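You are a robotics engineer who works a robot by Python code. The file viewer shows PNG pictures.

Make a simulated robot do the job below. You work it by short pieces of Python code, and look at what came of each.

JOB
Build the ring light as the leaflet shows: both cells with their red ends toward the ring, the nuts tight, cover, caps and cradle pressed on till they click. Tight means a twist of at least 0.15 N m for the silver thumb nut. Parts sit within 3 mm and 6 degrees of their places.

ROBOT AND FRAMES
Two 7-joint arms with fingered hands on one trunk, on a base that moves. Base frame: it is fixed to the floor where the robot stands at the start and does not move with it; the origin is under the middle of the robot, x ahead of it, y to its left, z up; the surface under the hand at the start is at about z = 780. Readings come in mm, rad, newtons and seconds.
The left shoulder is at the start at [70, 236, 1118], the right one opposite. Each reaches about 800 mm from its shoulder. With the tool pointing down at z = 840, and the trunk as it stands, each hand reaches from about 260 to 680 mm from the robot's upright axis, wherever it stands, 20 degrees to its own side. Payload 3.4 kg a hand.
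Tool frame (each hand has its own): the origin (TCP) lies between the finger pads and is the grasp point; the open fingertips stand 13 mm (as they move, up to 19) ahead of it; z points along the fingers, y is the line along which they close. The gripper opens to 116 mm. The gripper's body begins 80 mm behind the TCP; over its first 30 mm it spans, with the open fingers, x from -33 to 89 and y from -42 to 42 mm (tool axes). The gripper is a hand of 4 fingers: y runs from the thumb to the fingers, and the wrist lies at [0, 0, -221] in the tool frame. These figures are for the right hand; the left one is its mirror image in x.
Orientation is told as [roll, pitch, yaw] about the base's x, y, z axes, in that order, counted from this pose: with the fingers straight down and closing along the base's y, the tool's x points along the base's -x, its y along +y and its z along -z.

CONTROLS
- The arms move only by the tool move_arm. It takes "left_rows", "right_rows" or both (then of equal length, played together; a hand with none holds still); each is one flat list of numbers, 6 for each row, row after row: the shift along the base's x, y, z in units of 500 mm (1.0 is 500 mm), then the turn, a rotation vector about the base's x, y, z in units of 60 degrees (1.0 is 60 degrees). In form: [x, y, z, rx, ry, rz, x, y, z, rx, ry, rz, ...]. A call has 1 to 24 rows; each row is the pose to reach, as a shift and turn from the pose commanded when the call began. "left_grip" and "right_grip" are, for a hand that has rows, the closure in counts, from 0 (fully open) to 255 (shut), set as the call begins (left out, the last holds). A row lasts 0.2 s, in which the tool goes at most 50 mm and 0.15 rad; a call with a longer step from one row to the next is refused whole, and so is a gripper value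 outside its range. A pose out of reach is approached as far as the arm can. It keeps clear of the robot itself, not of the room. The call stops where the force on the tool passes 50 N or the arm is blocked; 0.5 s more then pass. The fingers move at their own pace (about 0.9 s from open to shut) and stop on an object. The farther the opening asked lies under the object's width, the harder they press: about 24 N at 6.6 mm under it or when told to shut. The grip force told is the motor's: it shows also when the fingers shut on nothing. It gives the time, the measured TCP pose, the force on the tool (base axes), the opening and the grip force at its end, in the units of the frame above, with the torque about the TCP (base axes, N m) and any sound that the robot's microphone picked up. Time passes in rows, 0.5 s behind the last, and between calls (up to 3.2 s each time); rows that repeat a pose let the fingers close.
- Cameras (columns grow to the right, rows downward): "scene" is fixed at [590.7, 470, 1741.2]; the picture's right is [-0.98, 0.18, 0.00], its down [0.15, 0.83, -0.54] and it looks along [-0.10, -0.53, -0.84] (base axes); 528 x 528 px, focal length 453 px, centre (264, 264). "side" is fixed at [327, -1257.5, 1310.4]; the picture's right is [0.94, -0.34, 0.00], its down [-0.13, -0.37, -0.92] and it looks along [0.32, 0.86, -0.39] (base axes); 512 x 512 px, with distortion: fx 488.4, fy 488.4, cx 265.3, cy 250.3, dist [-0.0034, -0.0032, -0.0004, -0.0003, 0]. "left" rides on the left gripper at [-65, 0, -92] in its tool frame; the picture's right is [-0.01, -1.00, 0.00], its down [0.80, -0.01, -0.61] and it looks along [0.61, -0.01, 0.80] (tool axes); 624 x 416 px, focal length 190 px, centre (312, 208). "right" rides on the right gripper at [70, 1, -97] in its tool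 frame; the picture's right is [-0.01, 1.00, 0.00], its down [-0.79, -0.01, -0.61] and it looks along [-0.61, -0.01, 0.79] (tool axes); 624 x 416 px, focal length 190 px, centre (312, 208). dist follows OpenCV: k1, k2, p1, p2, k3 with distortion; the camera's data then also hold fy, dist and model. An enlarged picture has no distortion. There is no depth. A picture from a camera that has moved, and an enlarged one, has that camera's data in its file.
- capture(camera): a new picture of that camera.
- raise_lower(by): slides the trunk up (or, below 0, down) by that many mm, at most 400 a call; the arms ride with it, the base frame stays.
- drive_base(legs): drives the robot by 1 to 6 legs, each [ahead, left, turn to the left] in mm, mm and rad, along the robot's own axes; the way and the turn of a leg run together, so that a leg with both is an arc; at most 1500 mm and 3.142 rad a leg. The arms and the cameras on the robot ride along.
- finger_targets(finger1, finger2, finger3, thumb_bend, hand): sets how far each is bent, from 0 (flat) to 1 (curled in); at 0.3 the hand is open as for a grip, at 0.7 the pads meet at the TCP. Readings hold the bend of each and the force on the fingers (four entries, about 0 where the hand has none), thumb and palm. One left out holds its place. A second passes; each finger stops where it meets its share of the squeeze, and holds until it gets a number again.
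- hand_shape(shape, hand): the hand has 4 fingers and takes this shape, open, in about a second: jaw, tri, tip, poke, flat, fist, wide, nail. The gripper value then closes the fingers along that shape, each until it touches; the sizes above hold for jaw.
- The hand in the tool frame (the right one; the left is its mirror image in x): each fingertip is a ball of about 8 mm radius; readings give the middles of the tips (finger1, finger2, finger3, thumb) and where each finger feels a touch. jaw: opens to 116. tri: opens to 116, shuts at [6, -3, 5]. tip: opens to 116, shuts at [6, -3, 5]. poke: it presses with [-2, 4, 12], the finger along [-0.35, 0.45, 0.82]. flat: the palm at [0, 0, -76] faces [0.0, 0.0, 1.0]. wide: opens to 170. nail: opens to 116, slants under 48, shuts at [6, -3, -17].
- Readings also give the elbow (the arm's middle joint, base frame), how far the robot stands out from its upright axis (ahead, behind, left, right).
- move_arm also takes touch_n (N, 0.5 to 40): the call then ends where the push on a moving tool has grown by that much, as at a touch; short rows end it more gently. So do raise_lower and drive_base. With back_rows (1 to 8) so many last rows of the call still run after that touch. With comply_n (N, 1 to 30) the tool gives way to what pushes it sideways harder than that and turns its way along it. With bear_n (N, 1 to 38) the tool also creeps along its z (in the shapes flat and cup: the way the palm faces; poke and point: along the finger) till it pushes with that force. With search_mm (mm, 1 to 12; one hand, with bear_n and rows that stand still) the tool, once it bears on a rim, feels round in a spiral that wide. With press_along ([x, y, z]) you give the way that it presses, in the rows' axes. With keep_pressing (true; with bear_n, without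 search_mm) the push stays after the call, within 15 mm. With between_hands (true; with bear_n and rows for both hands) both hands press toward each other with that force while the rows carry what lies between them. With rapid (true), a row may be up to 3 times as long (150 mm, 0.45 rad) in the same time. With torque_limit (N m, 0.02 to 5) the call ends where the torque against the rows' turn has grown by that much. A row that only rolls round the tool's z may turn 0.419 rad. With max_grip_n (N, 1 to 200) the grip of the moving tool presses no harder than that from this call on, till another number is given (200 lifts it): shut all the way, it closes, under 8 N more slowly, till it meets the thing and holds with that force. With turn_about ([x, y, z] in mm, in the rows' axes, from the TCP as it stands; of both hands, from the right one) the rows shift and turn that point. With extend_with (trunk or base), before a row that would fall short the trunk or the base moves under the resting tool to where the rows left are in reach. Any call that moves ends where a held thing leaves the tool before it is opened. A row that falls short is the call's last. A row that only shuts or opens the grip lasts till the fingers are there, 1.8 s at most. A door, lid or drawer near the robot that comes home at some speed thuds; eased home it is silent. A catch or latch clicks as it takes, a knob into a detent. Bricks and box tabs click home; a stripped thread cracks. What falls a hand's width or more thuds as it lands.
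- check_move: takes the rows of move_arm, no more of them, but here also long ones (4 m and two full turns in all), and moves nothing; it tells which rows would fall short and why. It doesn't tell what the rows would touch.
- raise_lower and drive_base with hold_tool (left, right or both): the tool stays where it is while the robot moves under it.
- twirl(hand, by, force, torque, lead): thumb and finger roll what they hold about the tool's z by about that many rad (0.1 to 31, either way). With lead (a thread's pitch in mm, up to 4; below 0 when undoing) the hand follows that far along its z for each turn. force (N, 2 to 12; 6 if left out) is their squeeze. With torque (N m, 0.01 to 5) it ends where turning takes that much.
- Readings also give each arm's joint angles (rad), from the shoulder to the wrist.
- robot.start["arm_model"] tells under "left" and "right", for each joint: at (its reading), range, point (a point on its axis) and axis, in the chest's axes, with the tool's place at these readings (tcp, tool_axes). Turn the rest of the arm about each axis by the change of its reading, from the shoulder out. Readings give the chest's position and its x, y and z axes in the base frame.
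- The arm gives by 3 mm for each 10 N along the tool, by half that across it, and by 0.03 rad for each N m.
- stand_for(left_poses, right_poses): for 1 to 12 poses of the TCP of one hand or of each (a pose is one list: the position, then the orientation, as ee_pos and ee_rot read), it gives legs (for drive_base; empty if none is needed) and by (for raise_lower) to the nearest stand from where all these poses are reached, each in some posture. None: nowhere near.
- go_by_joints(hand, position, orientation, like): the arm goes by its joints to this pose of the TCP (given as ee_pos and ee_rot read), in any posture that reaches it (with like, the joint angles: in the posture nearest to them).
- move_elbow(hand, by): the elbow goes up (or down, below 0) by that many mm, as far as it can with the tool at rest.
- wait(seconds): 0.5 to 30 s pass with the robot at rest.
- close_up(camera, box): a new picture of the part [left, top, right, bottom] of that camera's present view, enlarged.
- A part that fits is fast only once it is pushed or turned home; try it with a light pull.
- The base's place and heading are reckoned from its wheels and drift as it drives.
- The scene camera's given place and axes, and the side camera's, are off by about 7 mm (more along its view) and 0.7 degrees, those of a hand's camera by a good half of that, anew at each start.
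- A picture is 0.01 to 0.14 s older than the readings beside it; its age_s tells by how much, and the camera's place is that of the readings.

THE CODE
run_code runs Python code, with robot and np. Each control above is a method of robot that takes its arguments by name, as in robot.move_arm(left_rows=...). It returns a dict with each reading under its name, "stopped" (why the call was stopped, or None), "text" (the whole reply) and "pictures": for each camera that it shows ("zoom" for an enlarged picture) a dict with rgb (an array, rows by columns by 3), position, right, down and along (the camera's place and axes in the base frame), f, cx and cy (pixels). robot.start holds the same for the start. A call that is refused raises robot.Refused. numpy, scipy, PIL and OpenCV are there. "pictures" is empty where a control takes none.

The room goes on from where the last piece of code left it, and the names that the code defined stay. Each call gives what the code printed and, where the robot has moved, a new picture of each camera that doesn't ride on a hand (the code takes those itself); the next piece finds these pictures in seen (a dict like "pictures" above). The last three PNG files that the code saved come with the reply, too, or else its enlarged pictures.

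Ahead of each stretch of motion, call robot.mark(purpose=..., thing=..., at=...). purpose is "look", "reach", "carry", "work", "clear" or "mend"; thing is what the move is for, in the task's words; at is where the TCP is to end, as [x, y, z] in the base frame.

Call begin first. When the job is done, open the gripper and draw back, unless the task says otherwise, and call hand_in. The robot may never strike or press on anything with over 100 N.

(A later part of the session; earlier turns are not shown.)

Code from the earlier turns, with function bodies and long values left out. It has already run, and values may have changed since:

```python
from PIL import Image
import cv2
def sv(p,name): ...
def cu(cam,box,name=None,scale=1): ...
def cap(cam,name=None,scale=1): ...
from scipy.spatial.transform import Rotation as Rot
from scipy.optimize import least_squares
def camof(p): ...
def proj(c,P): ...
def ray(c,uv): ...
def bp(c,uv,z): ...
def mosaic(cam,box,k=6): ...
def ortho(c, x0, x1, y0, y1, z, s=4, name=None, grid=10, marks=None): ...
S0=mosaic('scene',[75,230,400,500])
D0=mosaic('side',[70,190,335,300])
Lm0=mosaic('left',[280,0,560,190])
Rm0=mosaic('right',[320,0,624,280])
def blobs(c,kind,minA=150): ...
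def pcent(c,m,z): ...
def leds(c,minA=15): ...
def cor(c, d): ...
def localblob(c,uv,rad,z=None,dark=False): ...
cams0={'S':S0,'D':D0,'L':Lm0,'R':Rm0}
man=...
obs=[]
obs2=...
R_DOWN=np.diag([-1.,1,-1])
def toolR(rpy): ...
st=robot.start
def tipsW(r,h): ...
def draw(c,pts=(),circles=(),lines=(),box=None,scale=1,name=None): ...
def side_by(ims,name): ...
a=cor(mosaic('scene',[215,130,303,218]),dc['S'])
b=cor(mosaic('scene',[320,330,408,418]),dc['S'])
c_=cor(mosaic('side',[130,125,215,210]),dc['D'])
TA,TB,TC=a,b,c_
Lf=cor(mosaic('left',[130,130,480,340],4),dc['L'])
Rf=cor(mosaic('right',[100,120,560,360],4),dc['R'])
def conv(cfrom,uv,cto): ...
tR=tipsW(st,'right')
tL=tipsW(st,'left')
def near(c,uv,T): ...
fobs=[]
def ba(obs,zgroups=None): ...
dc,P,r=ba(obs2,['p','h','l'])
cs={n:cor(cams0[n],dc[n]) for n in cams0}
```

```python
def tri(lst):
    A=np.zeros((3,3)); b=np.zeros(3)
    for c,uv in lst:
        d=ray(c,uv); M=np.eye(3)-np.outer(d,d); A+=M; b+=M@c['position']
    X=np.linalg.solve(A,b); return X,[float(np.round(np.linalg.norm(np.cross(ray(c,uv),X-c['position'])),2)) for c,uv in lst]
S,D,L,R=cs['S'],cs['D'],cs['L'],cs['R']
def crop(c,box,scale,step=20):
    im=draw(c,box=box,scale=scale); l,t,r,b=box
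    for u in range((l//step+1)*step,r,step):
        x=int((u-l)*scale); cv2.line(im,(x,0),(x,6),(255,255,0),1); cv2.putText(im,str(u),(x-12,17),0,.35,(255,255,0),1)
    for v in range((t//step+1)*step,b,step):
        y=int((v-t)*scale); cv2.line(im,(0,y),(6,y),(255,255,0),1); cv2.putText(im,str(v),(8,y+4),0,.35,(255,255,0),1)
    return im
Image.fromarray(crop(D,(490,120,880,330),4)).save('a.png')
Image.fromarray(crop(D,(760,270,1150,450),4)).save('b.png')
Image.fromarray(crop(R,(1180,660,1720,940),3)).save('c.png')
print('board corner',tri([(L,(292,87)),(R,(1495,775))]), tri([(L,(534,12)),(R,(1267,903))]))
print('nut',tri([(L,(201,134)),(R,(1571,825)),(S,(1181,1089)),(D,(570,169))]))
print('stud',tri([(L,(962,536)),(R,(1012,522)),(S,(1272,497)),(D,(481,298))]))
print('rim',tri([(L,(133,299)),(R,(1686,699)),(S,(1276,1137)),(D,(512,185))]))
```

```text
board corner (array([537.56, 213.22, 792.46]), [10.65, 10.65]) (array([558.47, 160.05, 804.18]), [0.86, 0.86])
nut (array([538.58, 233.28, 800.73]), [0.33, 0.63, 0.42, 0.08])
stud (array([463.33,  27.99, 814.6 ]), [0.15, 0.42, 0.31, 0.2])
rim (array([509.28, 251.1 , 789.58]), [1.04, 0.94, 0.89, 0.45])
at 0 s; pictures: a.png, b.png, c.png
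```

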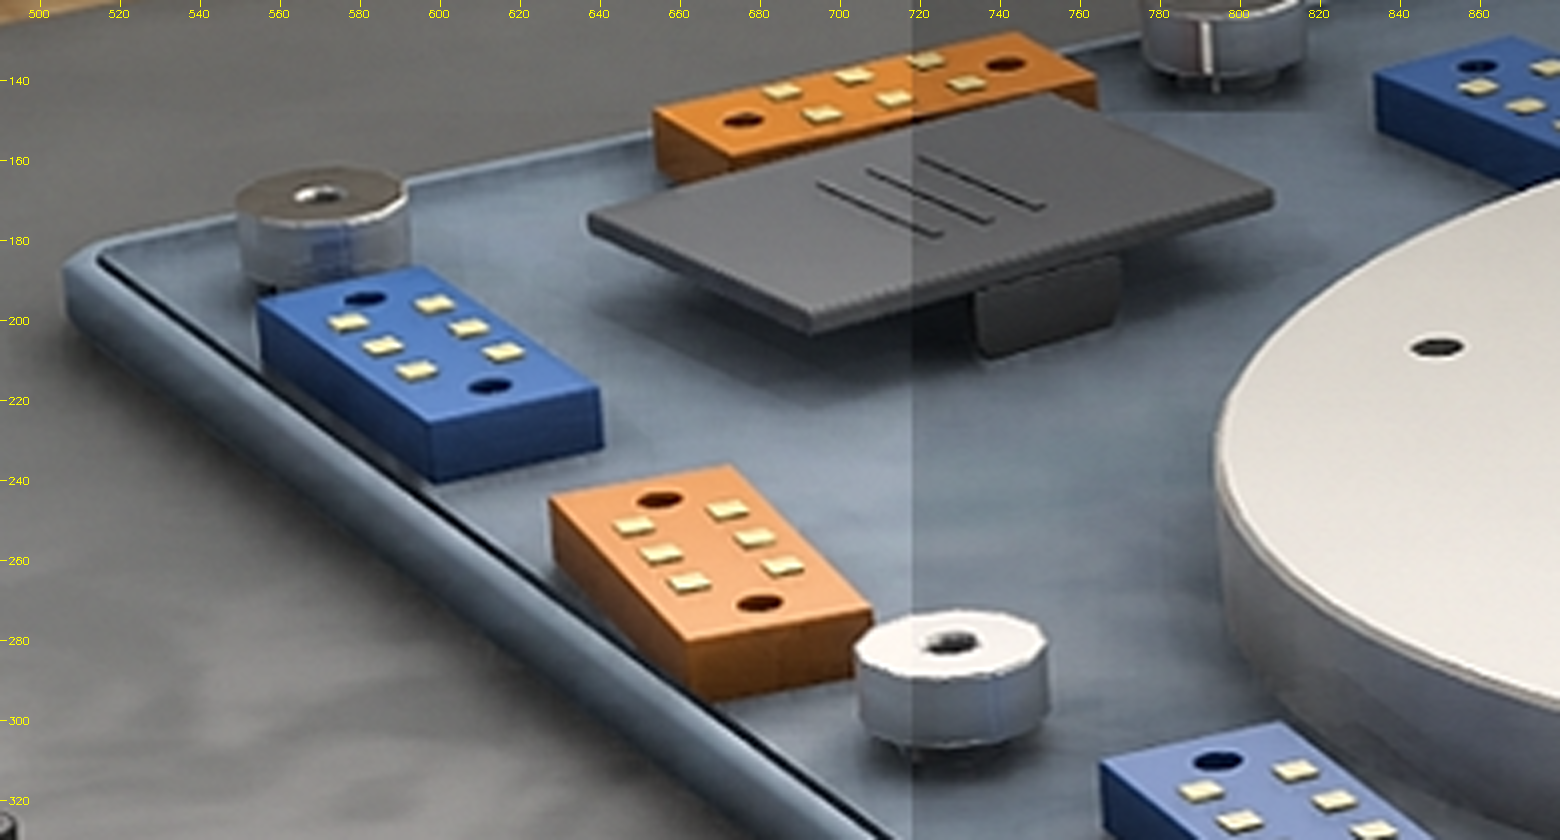

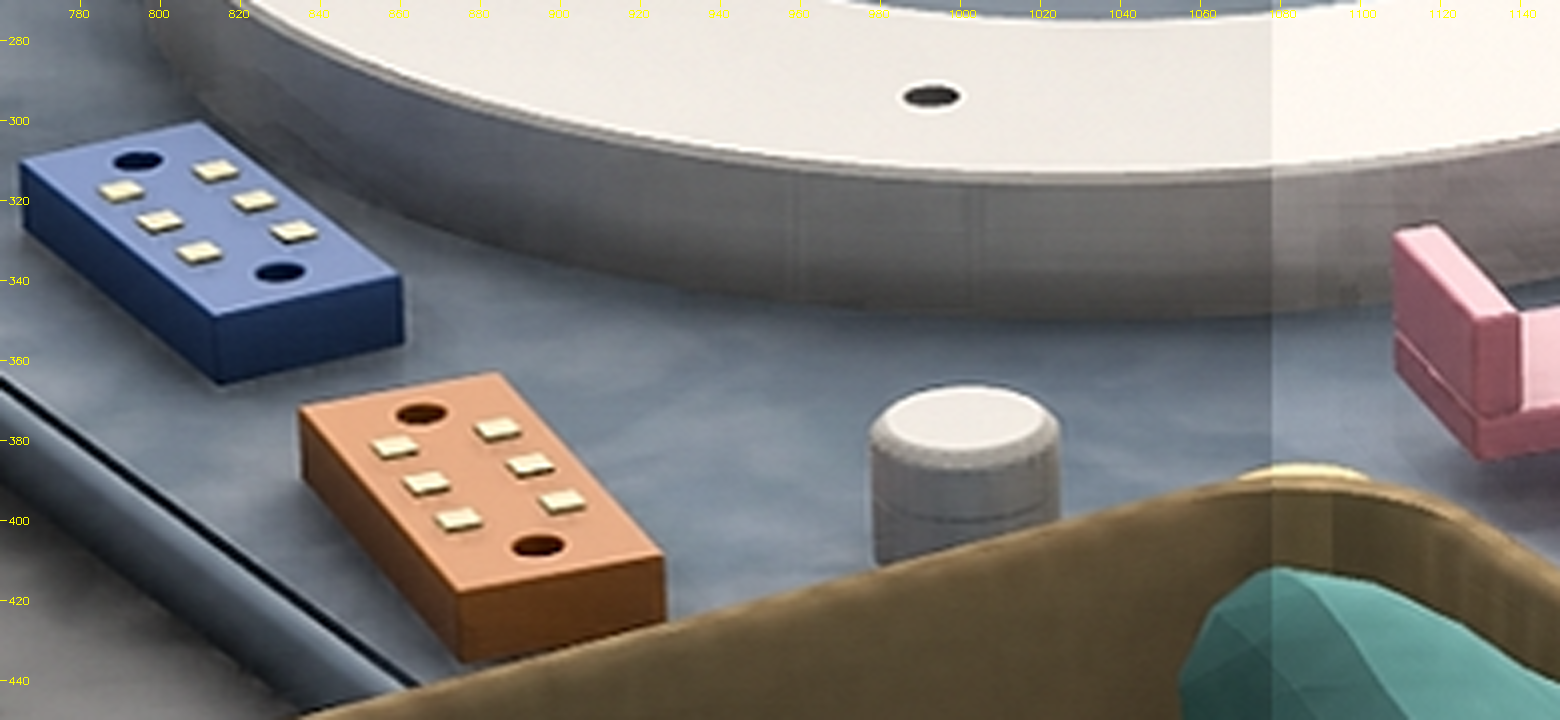

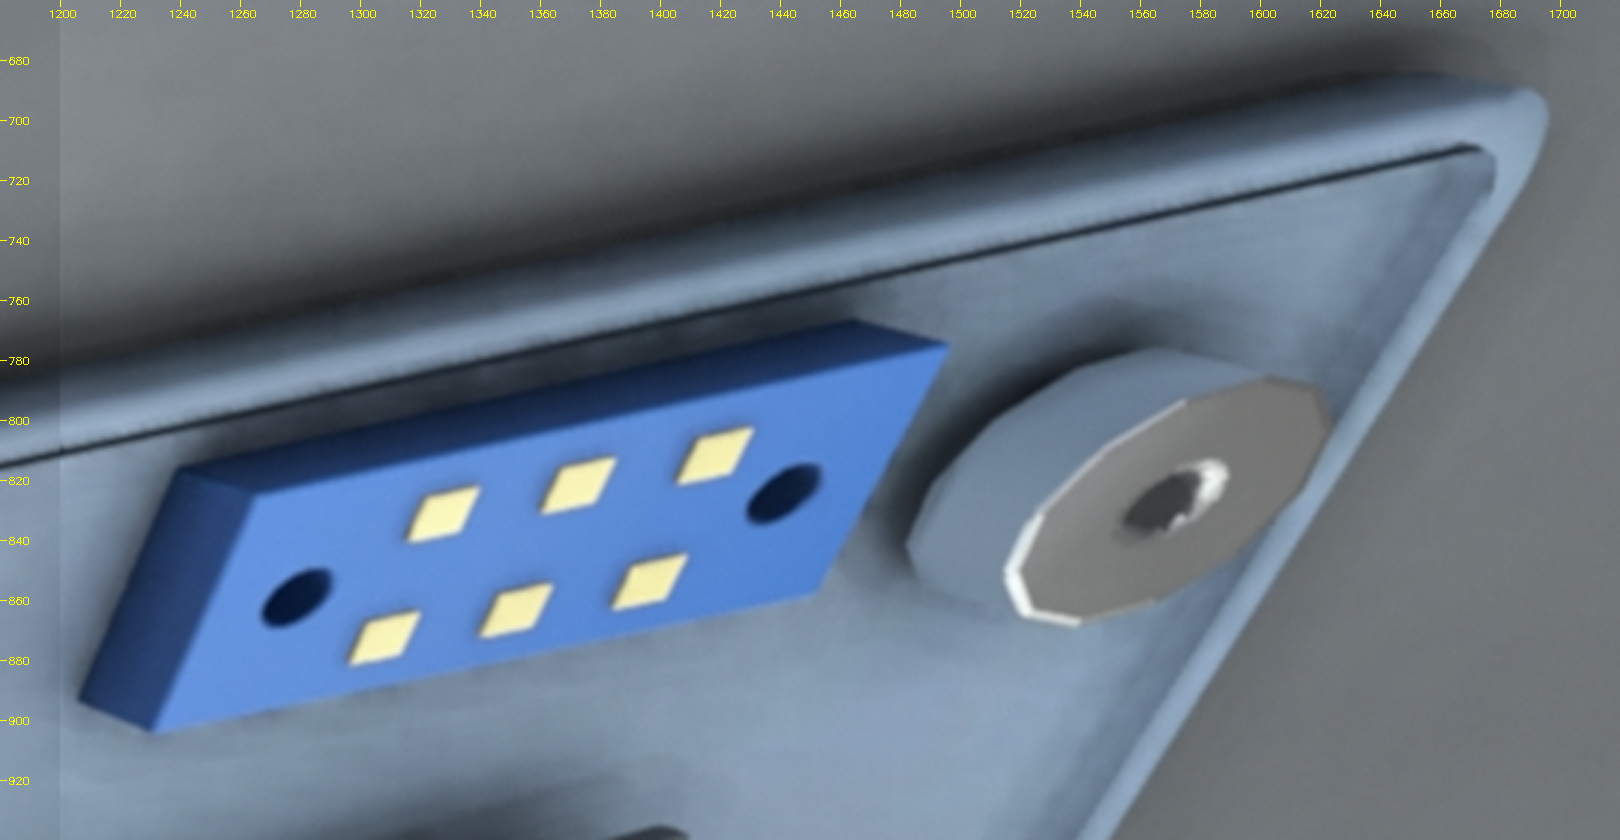

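```python
Sa=cor(mosaic('scene',[264,0,528,528],3),dc['S']); Da=cor(mosaic('side',[0,30,256,512],3),dc['D'])
sv(Sa,'a.png'); sv(Da,'b.png')
La=cor(mosaic('left',[0,100,624,416],2),dc['L']); sv(La,'c.png')
for p in ([877,-95,795],[800,300,795],[313,-42,795],[745,-60,800]):
    h='left' if p[1]>0 else 'right'
    print(p,robot.stand_for(**{h+'_poses':[p+[0,0,0]]}))
```

```text
[877, -95, 795] {'stopped': None, 'text': 'legs: [[225.0, -75.0, 0.0], [0.0, 0.0, 0.524]]\nby: -100.0', 'legs': [[225.0, -75.0, 0.0], [0.0, 0.0, 0.524]], 'by': -100.0, 'pictures': {}}
[800, 300, 795] {'stopped': None, 'text': 'legs: [[150.0, 0.0, 0.0], [0.0, 0.0, -0.524]]\nby: -100.0', 'legs': [[150.0, 0.0, 0.0], [0.0, 0.0, -0.524]], 'by': -100.0, 'pictures': {}}
[313, -42, 795] {'stopped': None, 'text': 'legs: []\nby: 0.0', 'legs': [], 'by': 0.0, 'pictures': {}}
[745, -60, 800] {'stopped': None, 'text': 'legs: [[225.0, 0.0, 0.0], [0.0, 0.0, 0.262]]\nby: 0.0', 'legs': [[225.0, 0.0, 0.0], [0.0, 0.0, 0.262]], 'by': 0.0, 'pictures': {}}
at 0 s; pictures: scene, side, a.png, b.png, c.png
```

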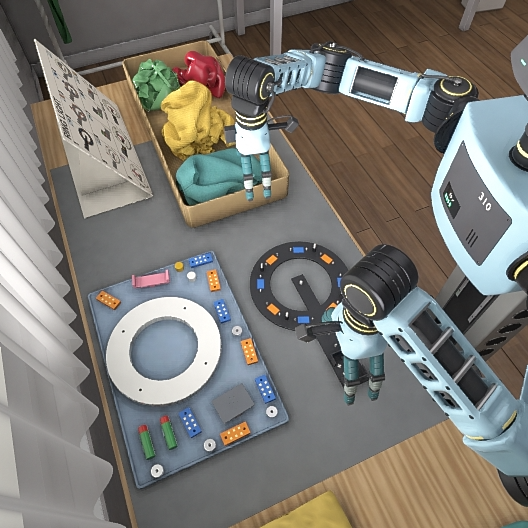

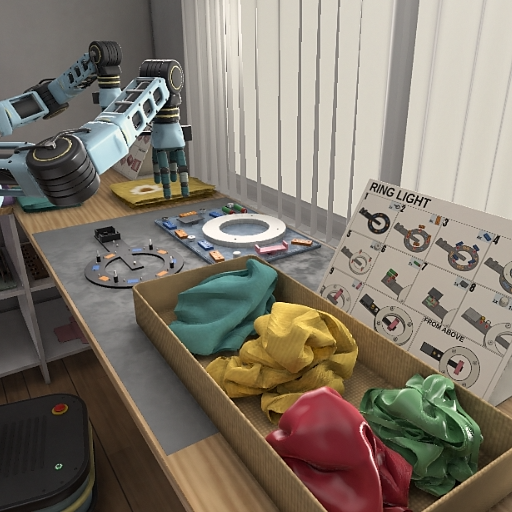

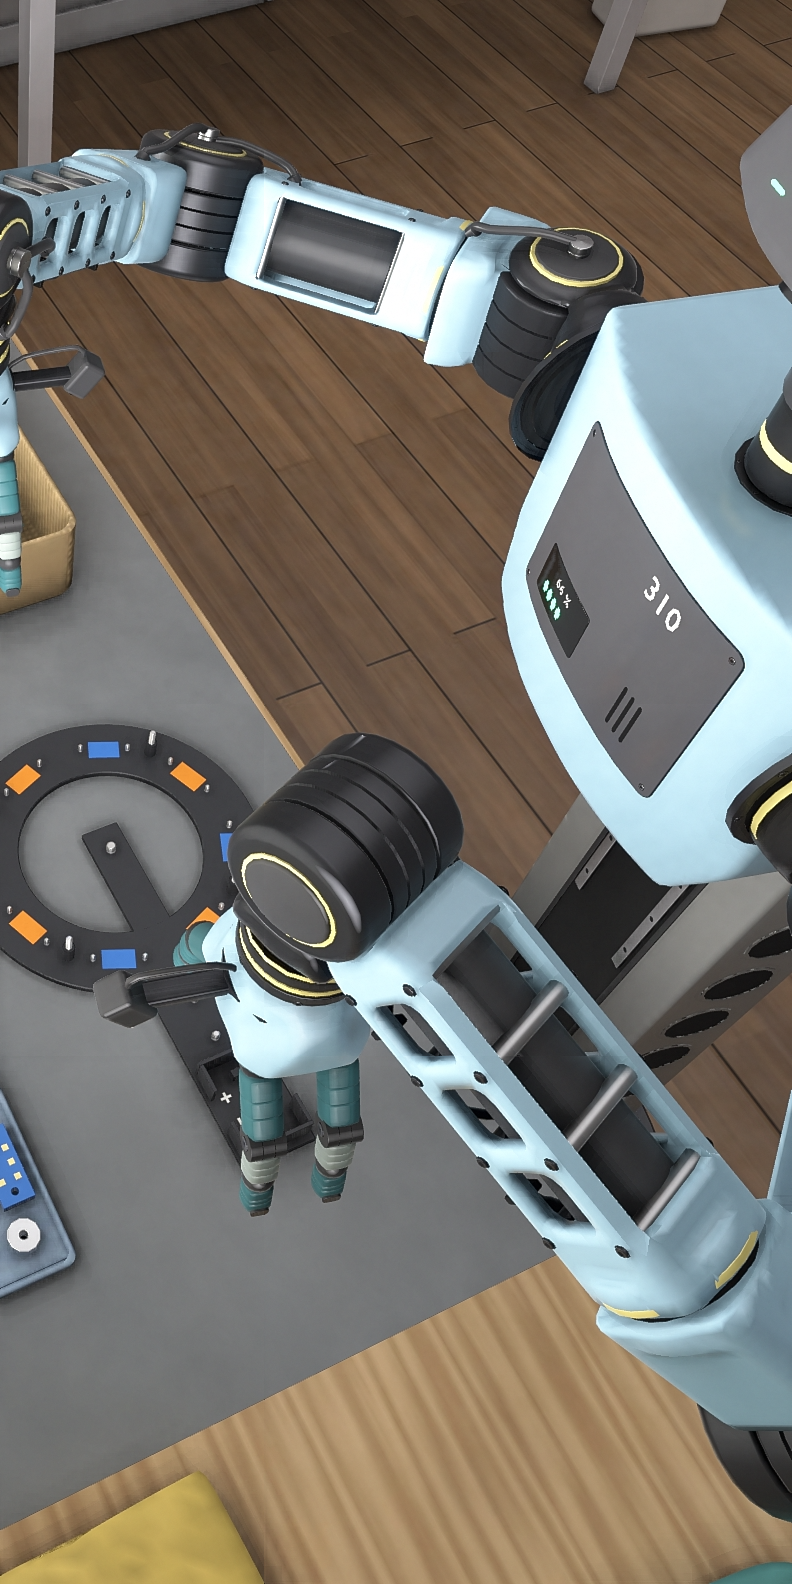

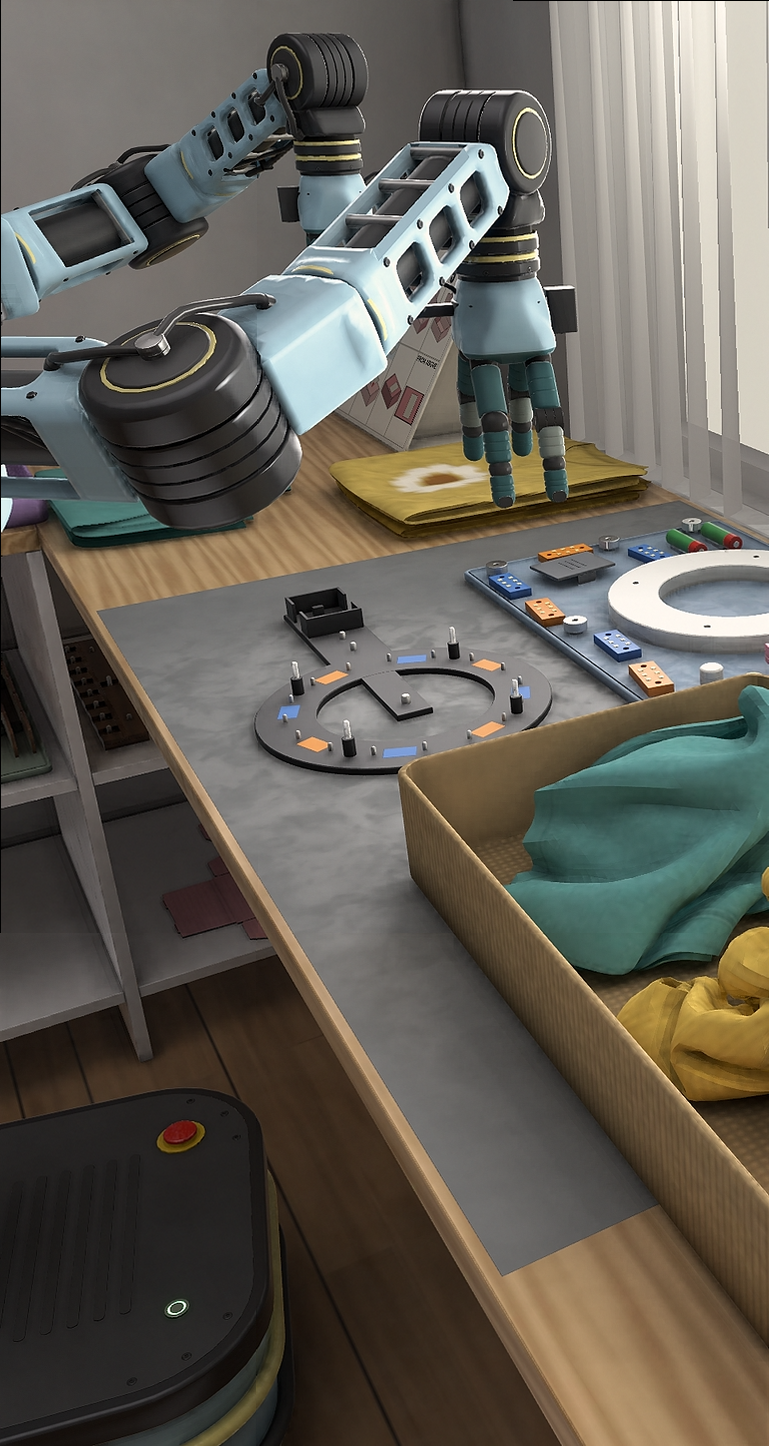

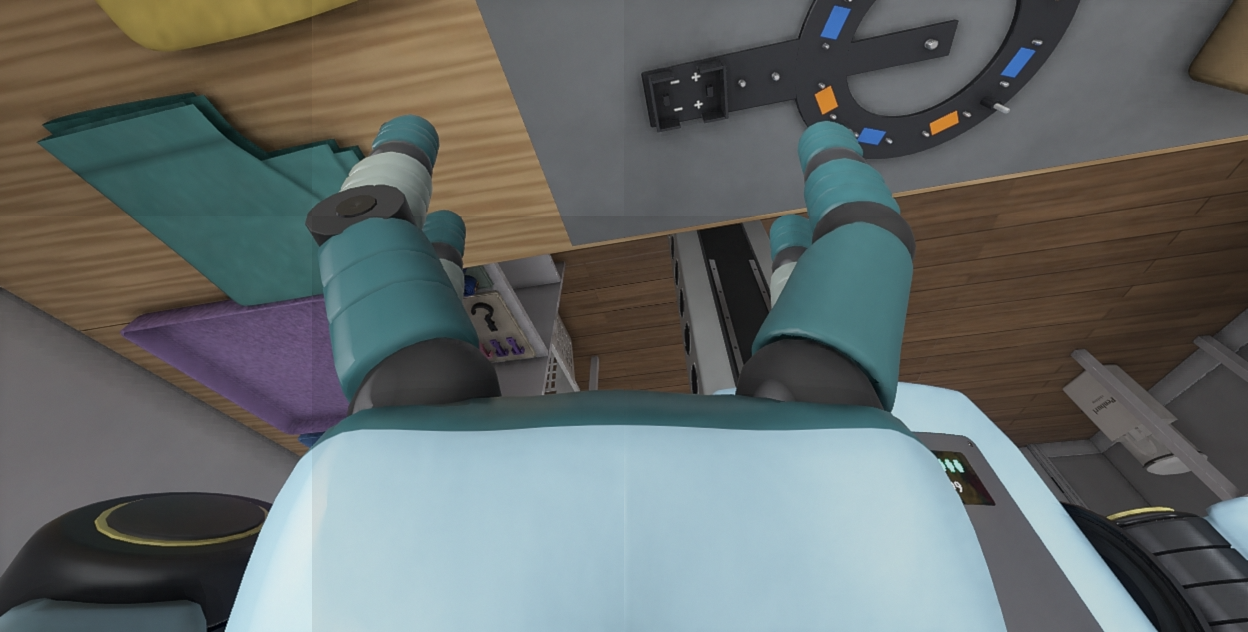

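```python
print('edge',bp(La,(572,248),780),bp(La,(1240,143),780),bp(Da,(45,550),780),bp(Da,(555,1430),780))
print('panel',tri([(Sa,(530,570)),(La,(988,500))]),tri([(Sa,(644,789)),(La,(975,443))]))
# column front-left edge as intersection of two planes
def vline(c1,uv1,c2,uv2):
    d1=ray(c1,uv1)[:2]; d2=ray(c2,uv2)[:2]; t=np.linalg.solve(np.stack([d1,-d2],1),c2['position'][:2]-c1['position'][:2]); X=c1['position']+t[0]*ray(c1,uv1); return X
print('column',vline(Sa,(640,1005),La,(690,330)), vline(Sa,(545,870),La,(770,280)))
print('chest corner',tri([(Sa,(668,884)),(La,(722,392))]))
print('shelf foot',bp(Da,(145,1060),0), 'base corner',bp(Da,(260,1110),300),bp(Da,(270,1340),300),bp(Da,(260,1110),220))
print('box', bp(Da,(410,875),780),tri([(Da,(404,770)),(Sa,(72,520))]), bp(Sa,(68,585),780))
AM=st['arm_model']
def fk(h,q):
    m=AM[h]; R=np.eye(3); p=np.zeros(3); pts=[]; axs=[]
    for i in range(7):
        a=np.array(m['axis'][i]); a/=np.linalg.norm(a); o=np.array(m['point'][i])
        pts.append(R@o+p); axs.append(R@a)
        Ri=Rot.from_rotvec(a*(q[i]-m['at'][i])).as_matrix()
        p=p+R@(o-Ri@o); R=R@Ri
    return R@np.array(m['tcp'])+p, R@np.array(m['tool_axes']).T, np.array(pts), np.array(axs)
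for h in('left','right'):
    t,Rr,pts,ax=fk(h,st[h+'_joint angles']); print(t,pts[1],pts[3],pts[5],np.linalg.norm(pts[3]-pts[1]),np.linalg.norm(pts[5]-pts[3]))
    q=np.array(st[h+'_joint angles']); 
    print([ (round(e,1),round(float(np.linalg.norm(np.diff(fk(h,np.r_[q[:3],e,q[4:]])[2][[1,5]],axis=0))),0)) for e in (0.035,0.2,.4,.6,.8,1,2.5)])
```

```text
edge [138.54 300.16 780.  ] [ 307.99 -473.41  780.  ] [ 73.89 532.81 780.  ] [ 381.01 -810.97  780.  ]
panel (array([ 152.18,  -48.1 , 1074.95]), [2.25, 2.25]) (array([ 207.11,   75.19, 1079.98]), [68.87, 68.87])
column [ 11.4  127.1  722.54] [ 10.34 -27.04 674.26]
chest corner (array([ 91.89, 126.11, 957.87]), [4.12, 4.12])
shelf foot [ 45.42 628.75   0.  ] base corner [223.61  69.11 300.  ] [ 221.87 -239.5   300.  ] [215.48 173.62 220.  ]
box [ 378.12 -339.73  780.  ] (array([ 382.33, -345.77,  863.98]), [0.23, 0.23]) [ 382.46 -344.78  780.  ]
[413.49 236.15 -48.17] [ 66.8 235.9   0.3] [239.45 446.85  36.79] [412.2  235.95 173.23] 275.0220894341989 304.85408147756107
[(0.0, 578.0), (0.2, 580.0), (0.4, 577.0), (0.6, 568.0), (0.8, 554.0), (1, 534.0), (2.5, 238.0)]
[ 489.   -212.84  -85.62] [  66.8 -236.3    0.2] [ 286.64 -401.31    6.  ] [ 487.79 -212.5   135.87] 274.93929409855866 304.9303693701671
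[(0.0, 578.0), (0.2, 580.0), (0.4, 577.0), (0.6, 568.0), (0.8, 554.0), (1, 534.0), (2.5, 238.0)]
at 0 s; pictures: none, as the robot has not moved
```

```python
import time
t0=time.time()
def sf(h,poses):
    r=robot.stand_for(**{h+'_poses':[list(map(float,p)) for p in poses]}); return (r.get('legs'),r.get('by'))
for y in (50,-50,-130,-230):
    print(y,[(x,sf('right',[[x,y,797,0,0,0]])) for x in (130,170,210,250)])
print(time.time()-t0)
for x in (600,620,635,645): print(x,sf('right',[[x,-236,797,0,0,0]]))
Image.fromarray(crop(cor(mosaic('scene',[420,255,528,365],5),dc['S']),(0,0,540,550),2,40)).save('a.png')
Lc=cor(mosaic('left',[320,200,424,310]),dc['L']); Image.fromarray(crop(Lc,(0,0,624,660),1.5,40)).save('b.png')
Sc=cor(mosaic('scene',[420,255,528,365],5),dc['S'])
```

```text
50 [(130, ([], 100.0)), (170, ([], 0.0)), (210, ([], 0.0)), (250, ([], 0.0))]
-50 [(130, ([], 100.0)), (170, ([], 0.0)), (210, ([], 0.0)), (250, ([], 0.0))]
-130 [(130, ([], 100.0)), (170, ([], 100.0)), (210, ([], 100.0)), (250, ([], 100.0))]
-230 [(130, ([], 200.0)), (170, ([], 200.0)), (210, ([], 100.0)), (250, ([], 100.0))]
6.973941087722778
600 ([[75.0, 0.0, 0.0]], 0.0)
620 ([[150.0, 0.0, 0.0]], 0.0)
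635 ([[150.0, 0.0, 0.0]], 0.0)
645 ([[150.0, 0.0, 0.0]], 0.0)
at 0 s; pictures: scene, side, a.png, b.png
```

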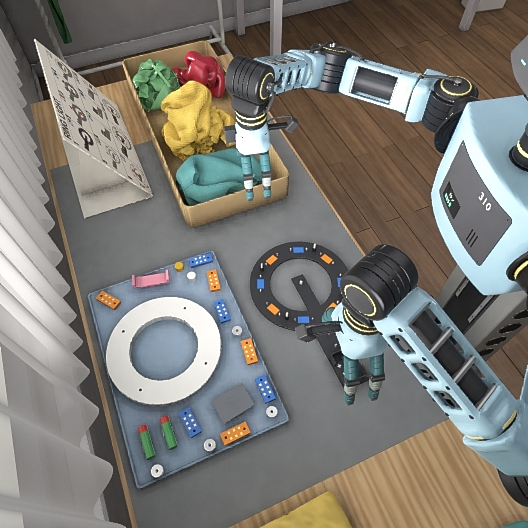

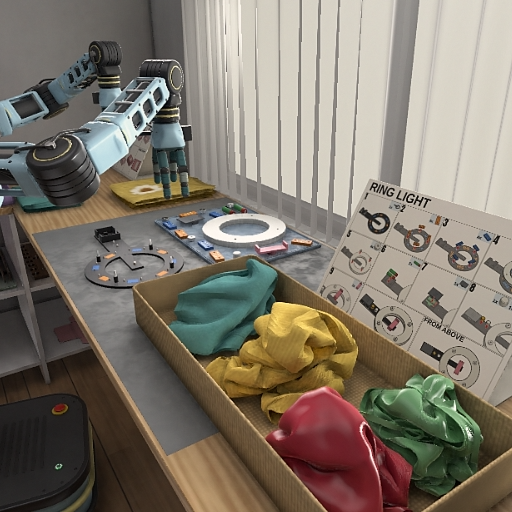

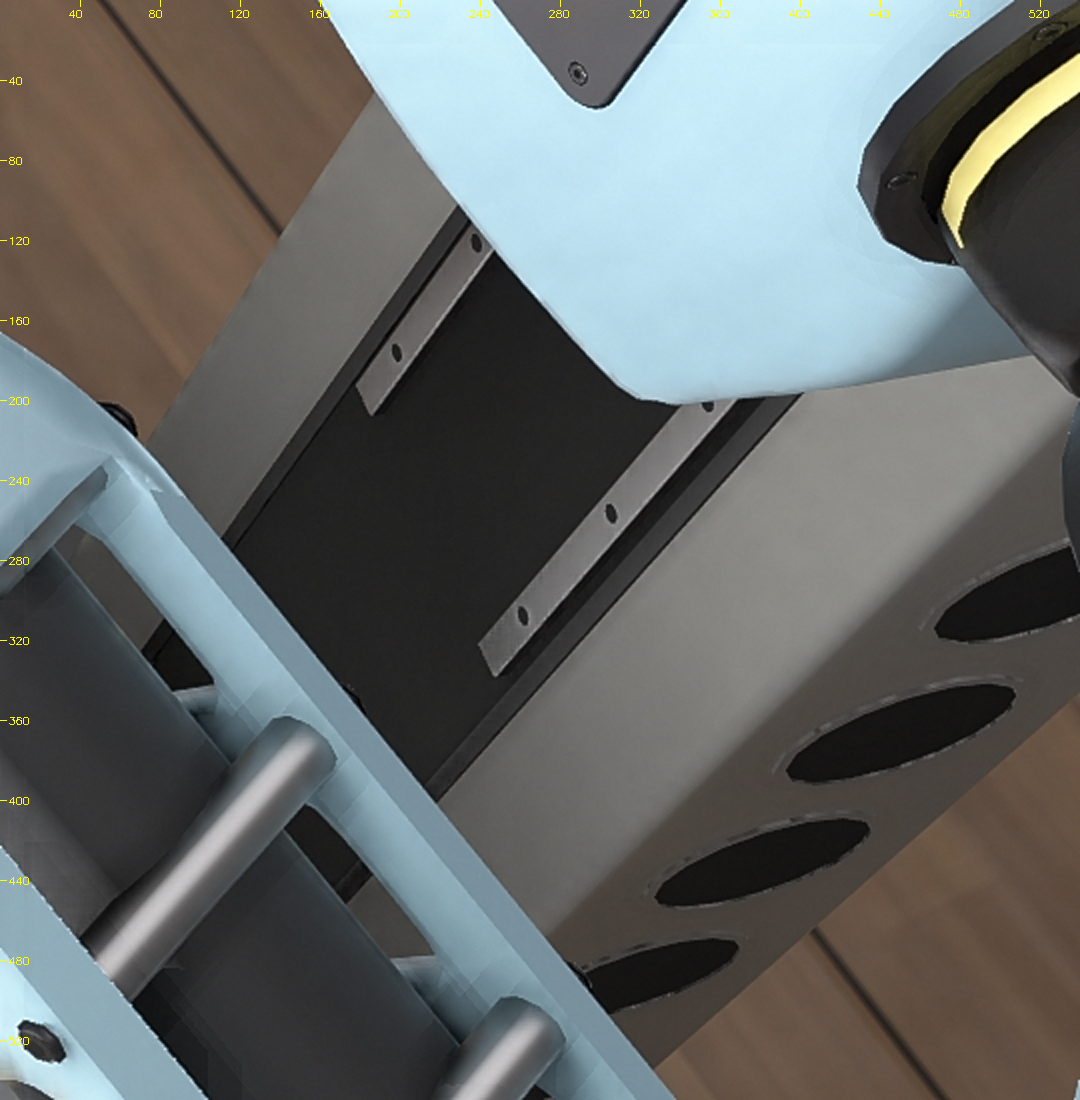

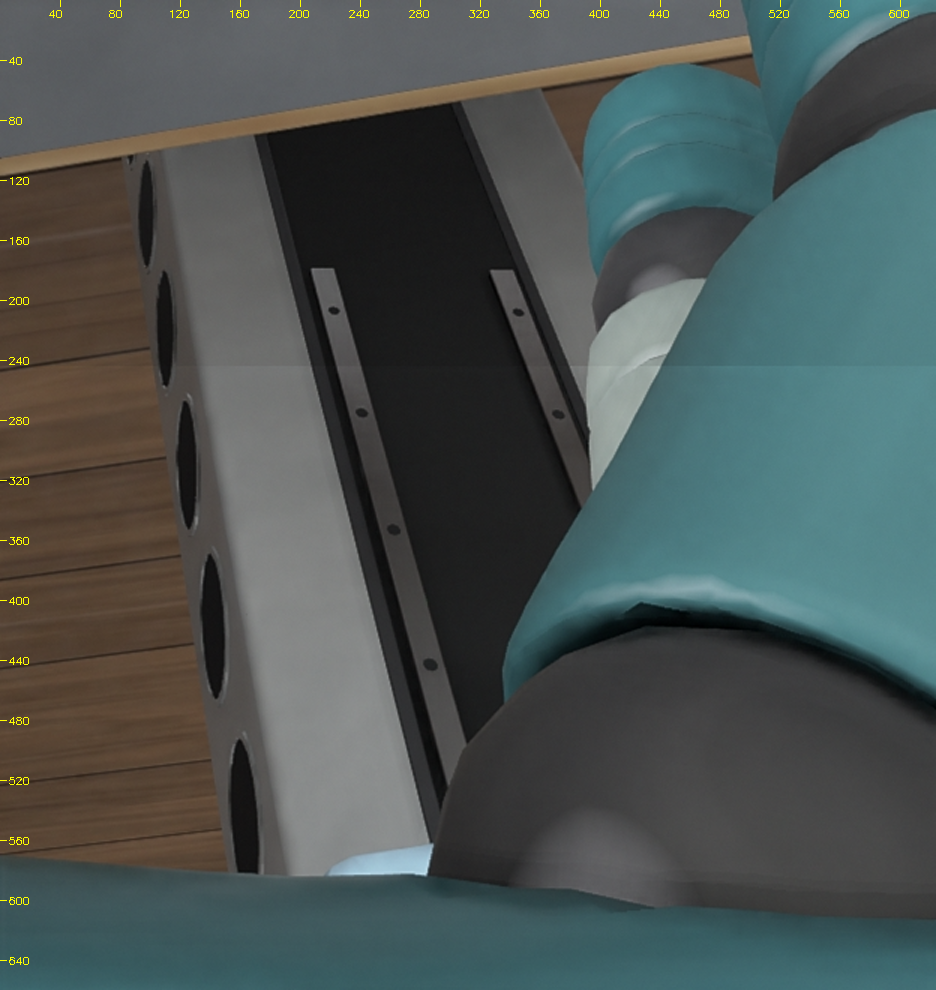

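```python
for a,b in (((523,615),(334,310)),((611,513),(362,412)),((397,352),(518,312)),((477,243),(559,414))):
    print(tri([(Sc,np.array(a)/2),(Lc,np.array(b)/1.5)]))
print('corner L',vline(Sc,(400,345),Lc,(205/1.5,500/1.5)), vline(Sc,(370,360),Lc,(215/1.5,500/1.5)))
print('corner R',vline(Sc,(130,130),Lc,(575/1.5,160/1.5)))
print('slot L',vline(Sc,(300,310),Lc,(330/1.5,450/1.5)))
pos=np.array(st['right_ee_pos'])
def chk(h,P,yaw=0,cur=None):
    cur=np.array(st[h+'_ee_pos']) if cur is None else cur
    r=robot.check_move(**{h+'_rows':list((np.array(P)-cur)/500)+[0,0,yaw/(np.pi/3)]}); return r['text']
for p in ([600,-236,797],[620,-236,797],[635,-236,797],[645,-236,797],[200,-100,797],[170,-50,797],[240,-130,797]): print(p,chk('right',p))
```

```text
(array([-53.84,  41.75, 626.98]), [0.12, 0.12])
(array([-53.47,  41.82, 687.13]), [0.1, 0.1])
(array([-53.88, -41.06, 627.35]), [0.05, 0.05])
(array([-53.72, -41.2 , 687.3 ]), [0.17, 0.17])
corner L [-44.24 116.49 740.28] [-40.12 113.51 718.53]
corner R [ -56.36 -101.15  577.23]
slot L [-54.18  59.19 659.2 ]
[600, -236, 797] every row is in reach
right fingertips at the last pose, as now bent (base frame): [[581.0, -171.0, 792.0], [619.0, -171.0, 792.0], [619.0, -303.0, 792.0], [581.0, -303.0, 792.0]]
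[620, -236, 797] every row is in reach
right fingertips at the last pose, as now bent (base frame): [[601.0, -171.0, 792.0], [639.0, -171.0, 792.0], [639.0, -303.0, 792.0], [601.0, -303.0, 792.0]]
[635, -236, 797] every row is in reach
right fingertips at the last pose, as now bent (base frame): [[616.0, -171.0, 792.0], [654.0, -171.0, 792.0], [654.0, -303.0, 792.0], [616.0, -303.0, 792.0]]
[645, -236, 797] right hand would fall short: row 1 (row 1: the arm is stretched; short by 8.0 mm and 0.0 rad; the last pose is in reach with the trunk moved by -50.0 mm; with extend_with the robot looks for a place from which the rows are in reach)
right fingertips at the last pose, as now bent (base frame): [[626.0, -171.0, 792.0], [664.0, -171.0, 792.0], [664.0, -303.0, 792.0], [626.0, -303.0, 792.0]]
[200, -100, 797] right hand would fall short: row 1 (row 1: joint 4, 6, 7 at its end (1 is at the shoulder); short by 100.0 mm and 0.0 rad; the last pose is in reach with the trunk moved by 50.0 mm; with extend_with the robot looks for a place from which the rows are in reach)
right fingertips at the last pose, as now bent (base frame): [[181.0, -35.0, 792.0], [219.0, -35.0, 792.0], [219.0, -167.0, 792.0], [181.0, -167.0, 792.0]]
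[170, -50, 797] right hand would fall short: row 1 (row 1: joint 4, 7 at its end (1 is at the shoulder); short by 105.0 mm and 0.0 rad; the last pose is in reach with the trunk moved by 50.0 mm; with extend_with the robot looks for a place from which the rows are in reach)
right fingertips at the last pose, as now bent (base frame): [[151.0, 15.0, 792.0], [189.0, 15.0, 792.0], [189.0, -117.0, 792.0], [151.0, -117.0, 792.0]]
[240, -130, 797] right hand would fall short: row 1 (row 1: joint 4, 7 at its end (1 is at the shoulder); short by 44.0 mm and 0.0 rad; the last pose is in reach with the trunk moved by 50.0 mm; with extend_with the robot looks for a place from which the rows are in reach)
right fingertips at the last pose, as now bent (base frame): [[221.0, -65.0, 792.0], [259.0, -65.0, 792.0], [259.0, -197.0, 792.0], [221.0, -197.0, 792.0]]
at 0 s; pictures: scene, side
```

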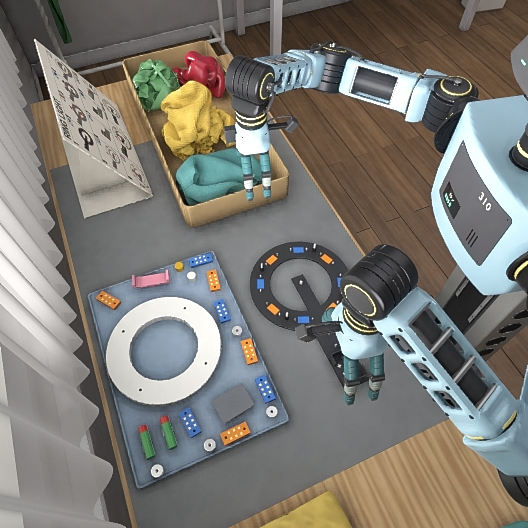

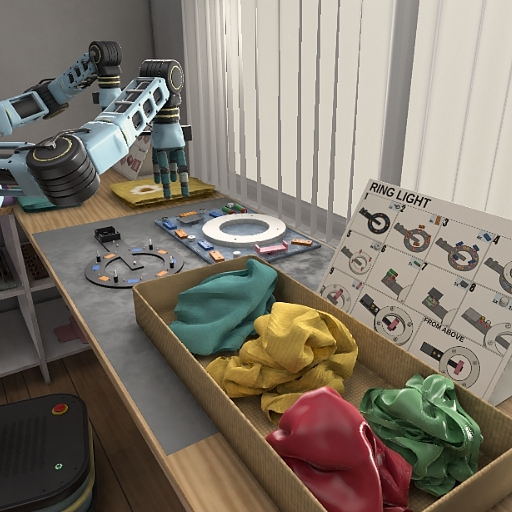

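```python
ZL=797.0; ZB=796.2
LS=np.array([bp(S,u,ZL) for u,a in leds(S) if 60<a<200])
guess={'O1':(619,-104),'O2':(872,-92),'O3':(563,93),'O4':(620,262),'B1':(643,-170),'B2':(611,-17),'B3':(545,181),'B4':(707,225)}
BD={}
for k,g in guess.items():
    Q=LS[np.linalg.norm(LS[:,:2]-g,axis=1)<22][:,:2]; c=Q.mean(0); w,v=np.linalg.eigh(np.cov((Q-c).T)); a=np.arctan2(v[1,1],v[0,1])%np.pi
    loc=(Q-c)@np.array([[np.cos(a),np.sin(a)],[-np.sin(a),np.cos(a)]]).T
    BD[k]=np.r_[c,a]; print(k,len(Q),c,round(np.degrees(a),1),np.sort(np.abs(loc[:,0]))[2:].mean().round(2),np.abs(loc[:,1]).mean().round(2))
def Rz(a): return np.array([[np.cos(a),-np.sin(a),0],[np.sin(a),np.cos(a),0],[0,0,1]])
def rect(x,y,a,l,w,z): return np.array([[l,w,0],[l,-w,0],[-l,-w,0],[-l,w,0],[l,w,0]])/2@Rz(a).T+[x,y,z]
def circ(x,y,r,z,n=48): t=np.linspace(0,2*np.pi,n+1); return np.stack([x+r*np.cos(t),y+r*np.sin(t),0*t+z],1)
ln=[rect(*b,54,24,ZB) for b in BD.values()]
for b in BD.values():
    for s in(-1,1): ln.append(circ(b[0]+s*19*np.cos(b[2]),b[1]+s*19*np.sin(b[2]),2.7,ZB))
draw(S,lines=ln,box=(580,100,1000,660),scale=2,name='a.png');
mk=[]
for b in BD.values():
    for sx in(-19,19):
        for sy in(-20,20): mk.append(Rz(b[2])@[sx,sy,0]+[b[0],b[1],0])
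im=ortho(S,490,920,-220,330,791,2.6,'b.png',20)
o=np.array(Image.open('b.png'))
for m in mk: cv2.circle(o,(int((330-m[1])*2.6),int((920-m[0])*2.6)),int(8*2.6),(255,0,0),1)
Image.fromarray(o).save('b.png')
```

```text
O1 6 [ 616.73 -100.52] 93.2 10.95 5.97
O2 6 [866.9  -92.87] 139.7 10.96 6.0
O3 6 [562.12  94.66] 96.6 10.95 5.98
O4 6 [618.56 260.05] 15.2 10.97 5.99
B1 6 [ 640.7  -164.13] 8.3 10.95 6.01
B2 6 [607.51 -15.22] 100.6 10.94 6.02
B3 6 [543.18 182.73] 103.3 10.98 5.98
B4 6 [705.12 221.79] 110.9 10.97 5.99
at 0 s; pictures: a.png, b.png
```

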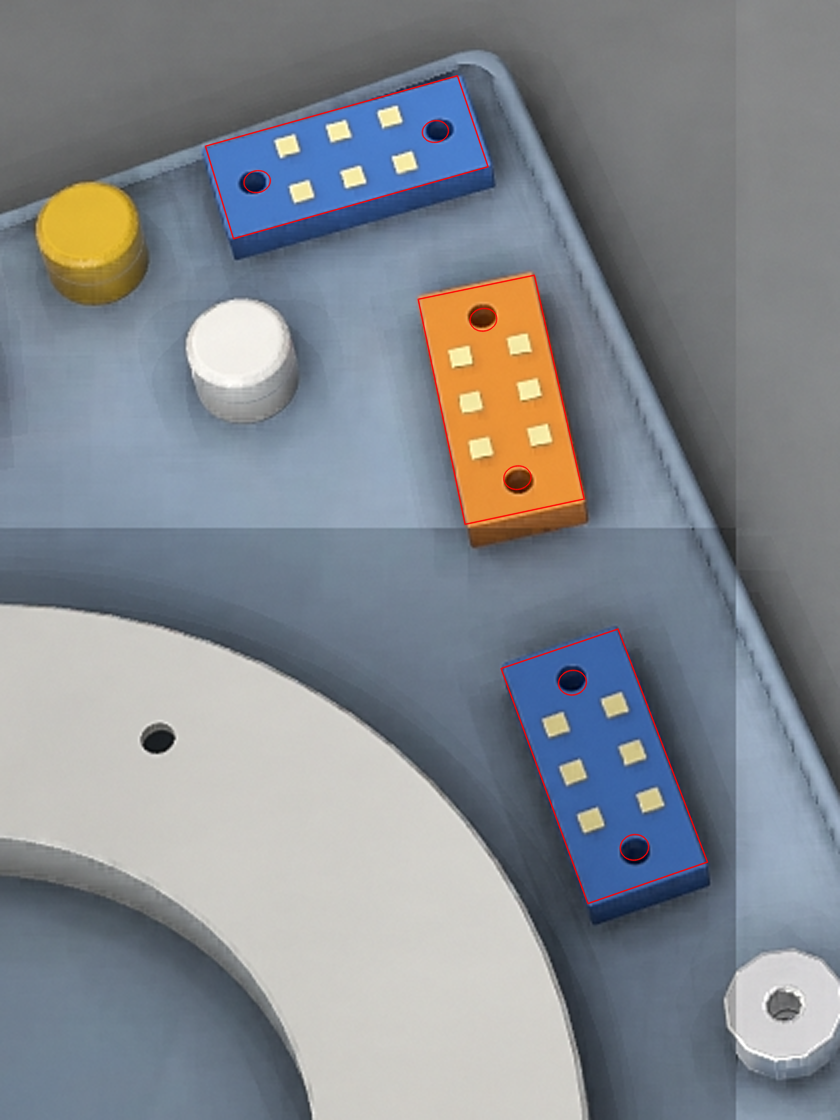

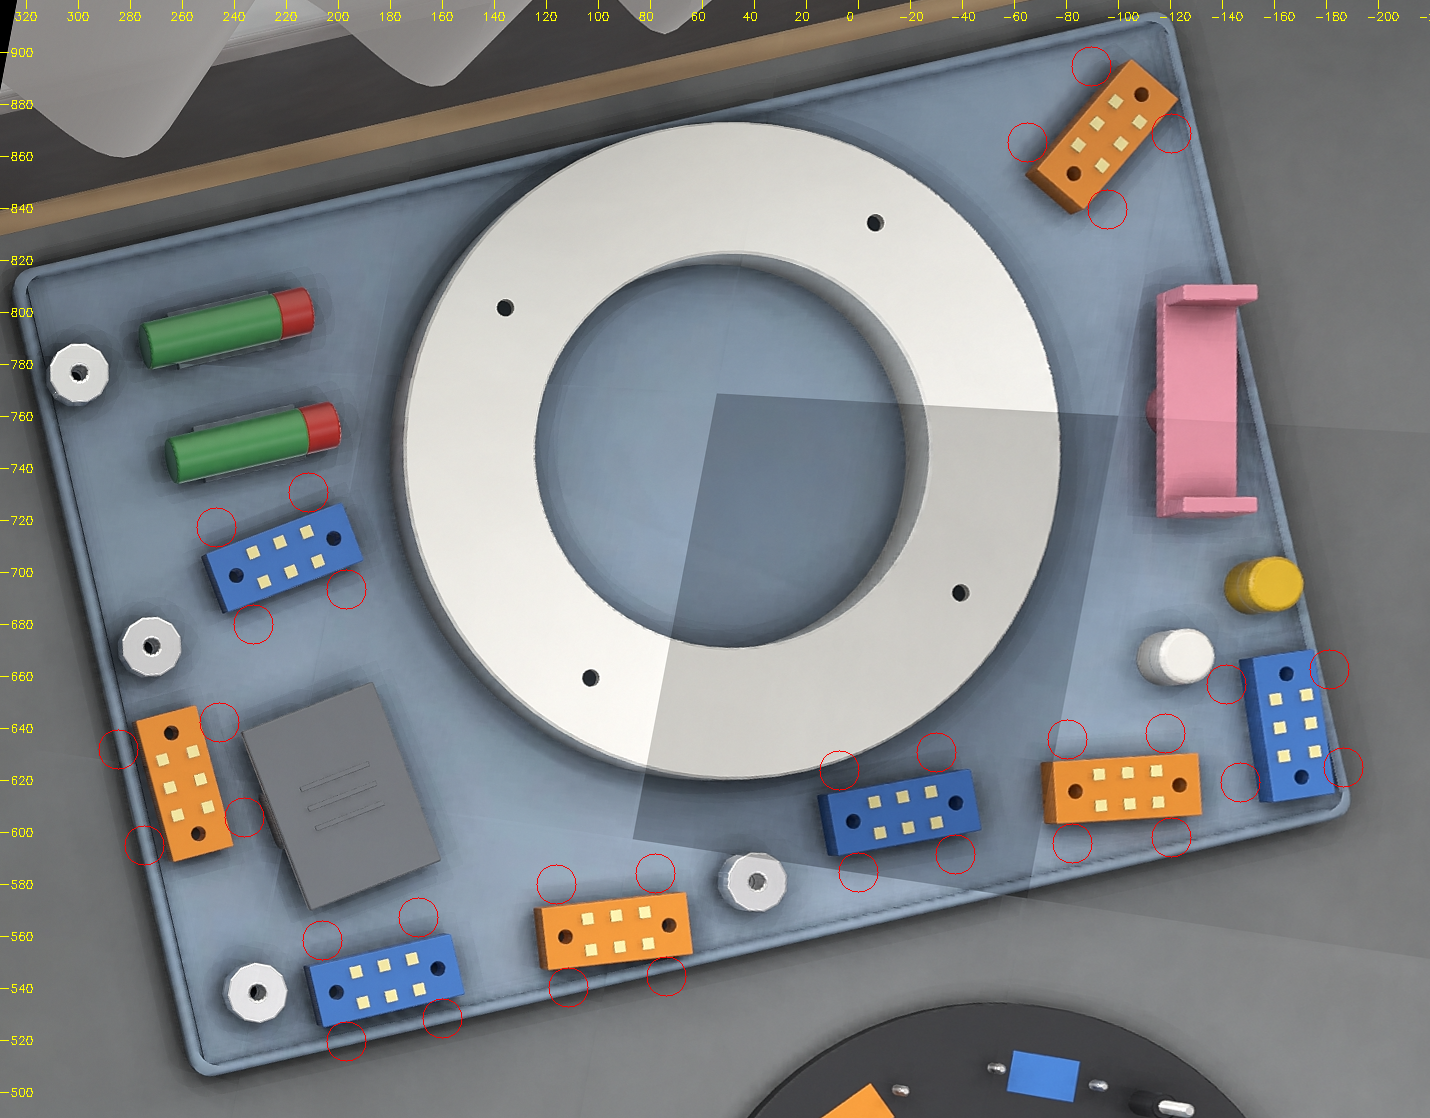

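```python
print('inner rim corner',tri([(R,(1672,709)),(D,(515,185))]))
print('board bottom corner',tri([(R,(1206,893)),(D,(641,231.5))]),' top',tri([(R,(1231,904)),(D,(640,217))]))
print('board bottom corner',tri([(R,(1240,815.5)),(D,(599,240.5))]),' top',tri([(R,(1266,825)),(D,(597.5,225))]))
# ring model
names=['pb0','po1','pb2','po3','pb4','po5','pb6','po7']; PP=np.array([P[n] for n in names]); RC=PP.mean(0)
ang=np.arctan2(PP[:,1]-RC[1],PP[:,0]-RC[0]); print(RC,np.linalg.norm(PP[:,:2]-RC[:2],axis=1),(np.degrees(ang)+45*np.arange(8))%360)
print('studs',tri([(L,(962,536)),(R,(1012,522)),(S,(1272,497)),(D,(481,298))]),tri([(L,(1565,396)),(R,(364,686)),(S,(1120,203)),(D,(607,402))]),tri([(L,(1343,932)),(S,(1438,87)),(D,(269,485))]))
print('pins',tri([(L,(1146,363)),(R,(695,682)),(S,(1153,436)),(D,(583,367))]),tri([(L,(651,832)),(D,(282,328))]),tri([(L,(548,852)),(D,(261,306)),(S,(1566,687))]),tri([(L,(1119,734)),(R,(672,217)),(S,(1356,311)),(D,(389,432))]))
Db=cor(mosaic('side',[170,60,380,260],3),dc['D']); sv(Db,'a.png')
Image.fromarray(crop(L,(230,750,700,1020),3)).save('b.png')
Image.fromarray(crop(D,(130,200,400,360),5)).save('c.png')
```

```text
inner rim corner (array([511.04, 250.04, 789.72]), [0.13, 0.13])
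board bottom corner (array([560.64, 158.44, 788.34]), [0.16, 0.16])  top (array([561.01, 159.39, 795.92]), [0.04, 0.04])
board bottom corner (array([538.15, 153.48, 788.28]), [0.22, 0.22])  top (array([538.08, 153.  , 796.87]), [0.15, 0.15])
[409.25 -58.08 785.82] [97.73 97.66 97.65 97.68 97.69 97.94 97.44 97.68] [80.42 80.46 80.42 80.39 80.44 80.42 80.36 80.38]
studs (array([463.33,  27.99, 814.6 ]), [0.15, 0.42, 0.31, 0.2]) (array([ 495.61, -112.26,  814.55]), [0.32, 0.66, 0.32, 0.46]) (array([ 355.75, -144.  ,  814.69]), [0.12, 0.35, 0.29])
pins (array([500.43, -17.55, 792.04]), [0.5, 0.68, 0.07, 0.49]) (array([377.19,  82.  , 791.99]), [0.26, 0.26]) (array([370.1 , 114.14, 792.09]), [0.51, 0.12, 0.44]) (array([409.27, -57.73, 791.99]), [0.66, 1.03, 0.41, 0.52])
at 0 s; pictures: a.png, b.png, c.png
```

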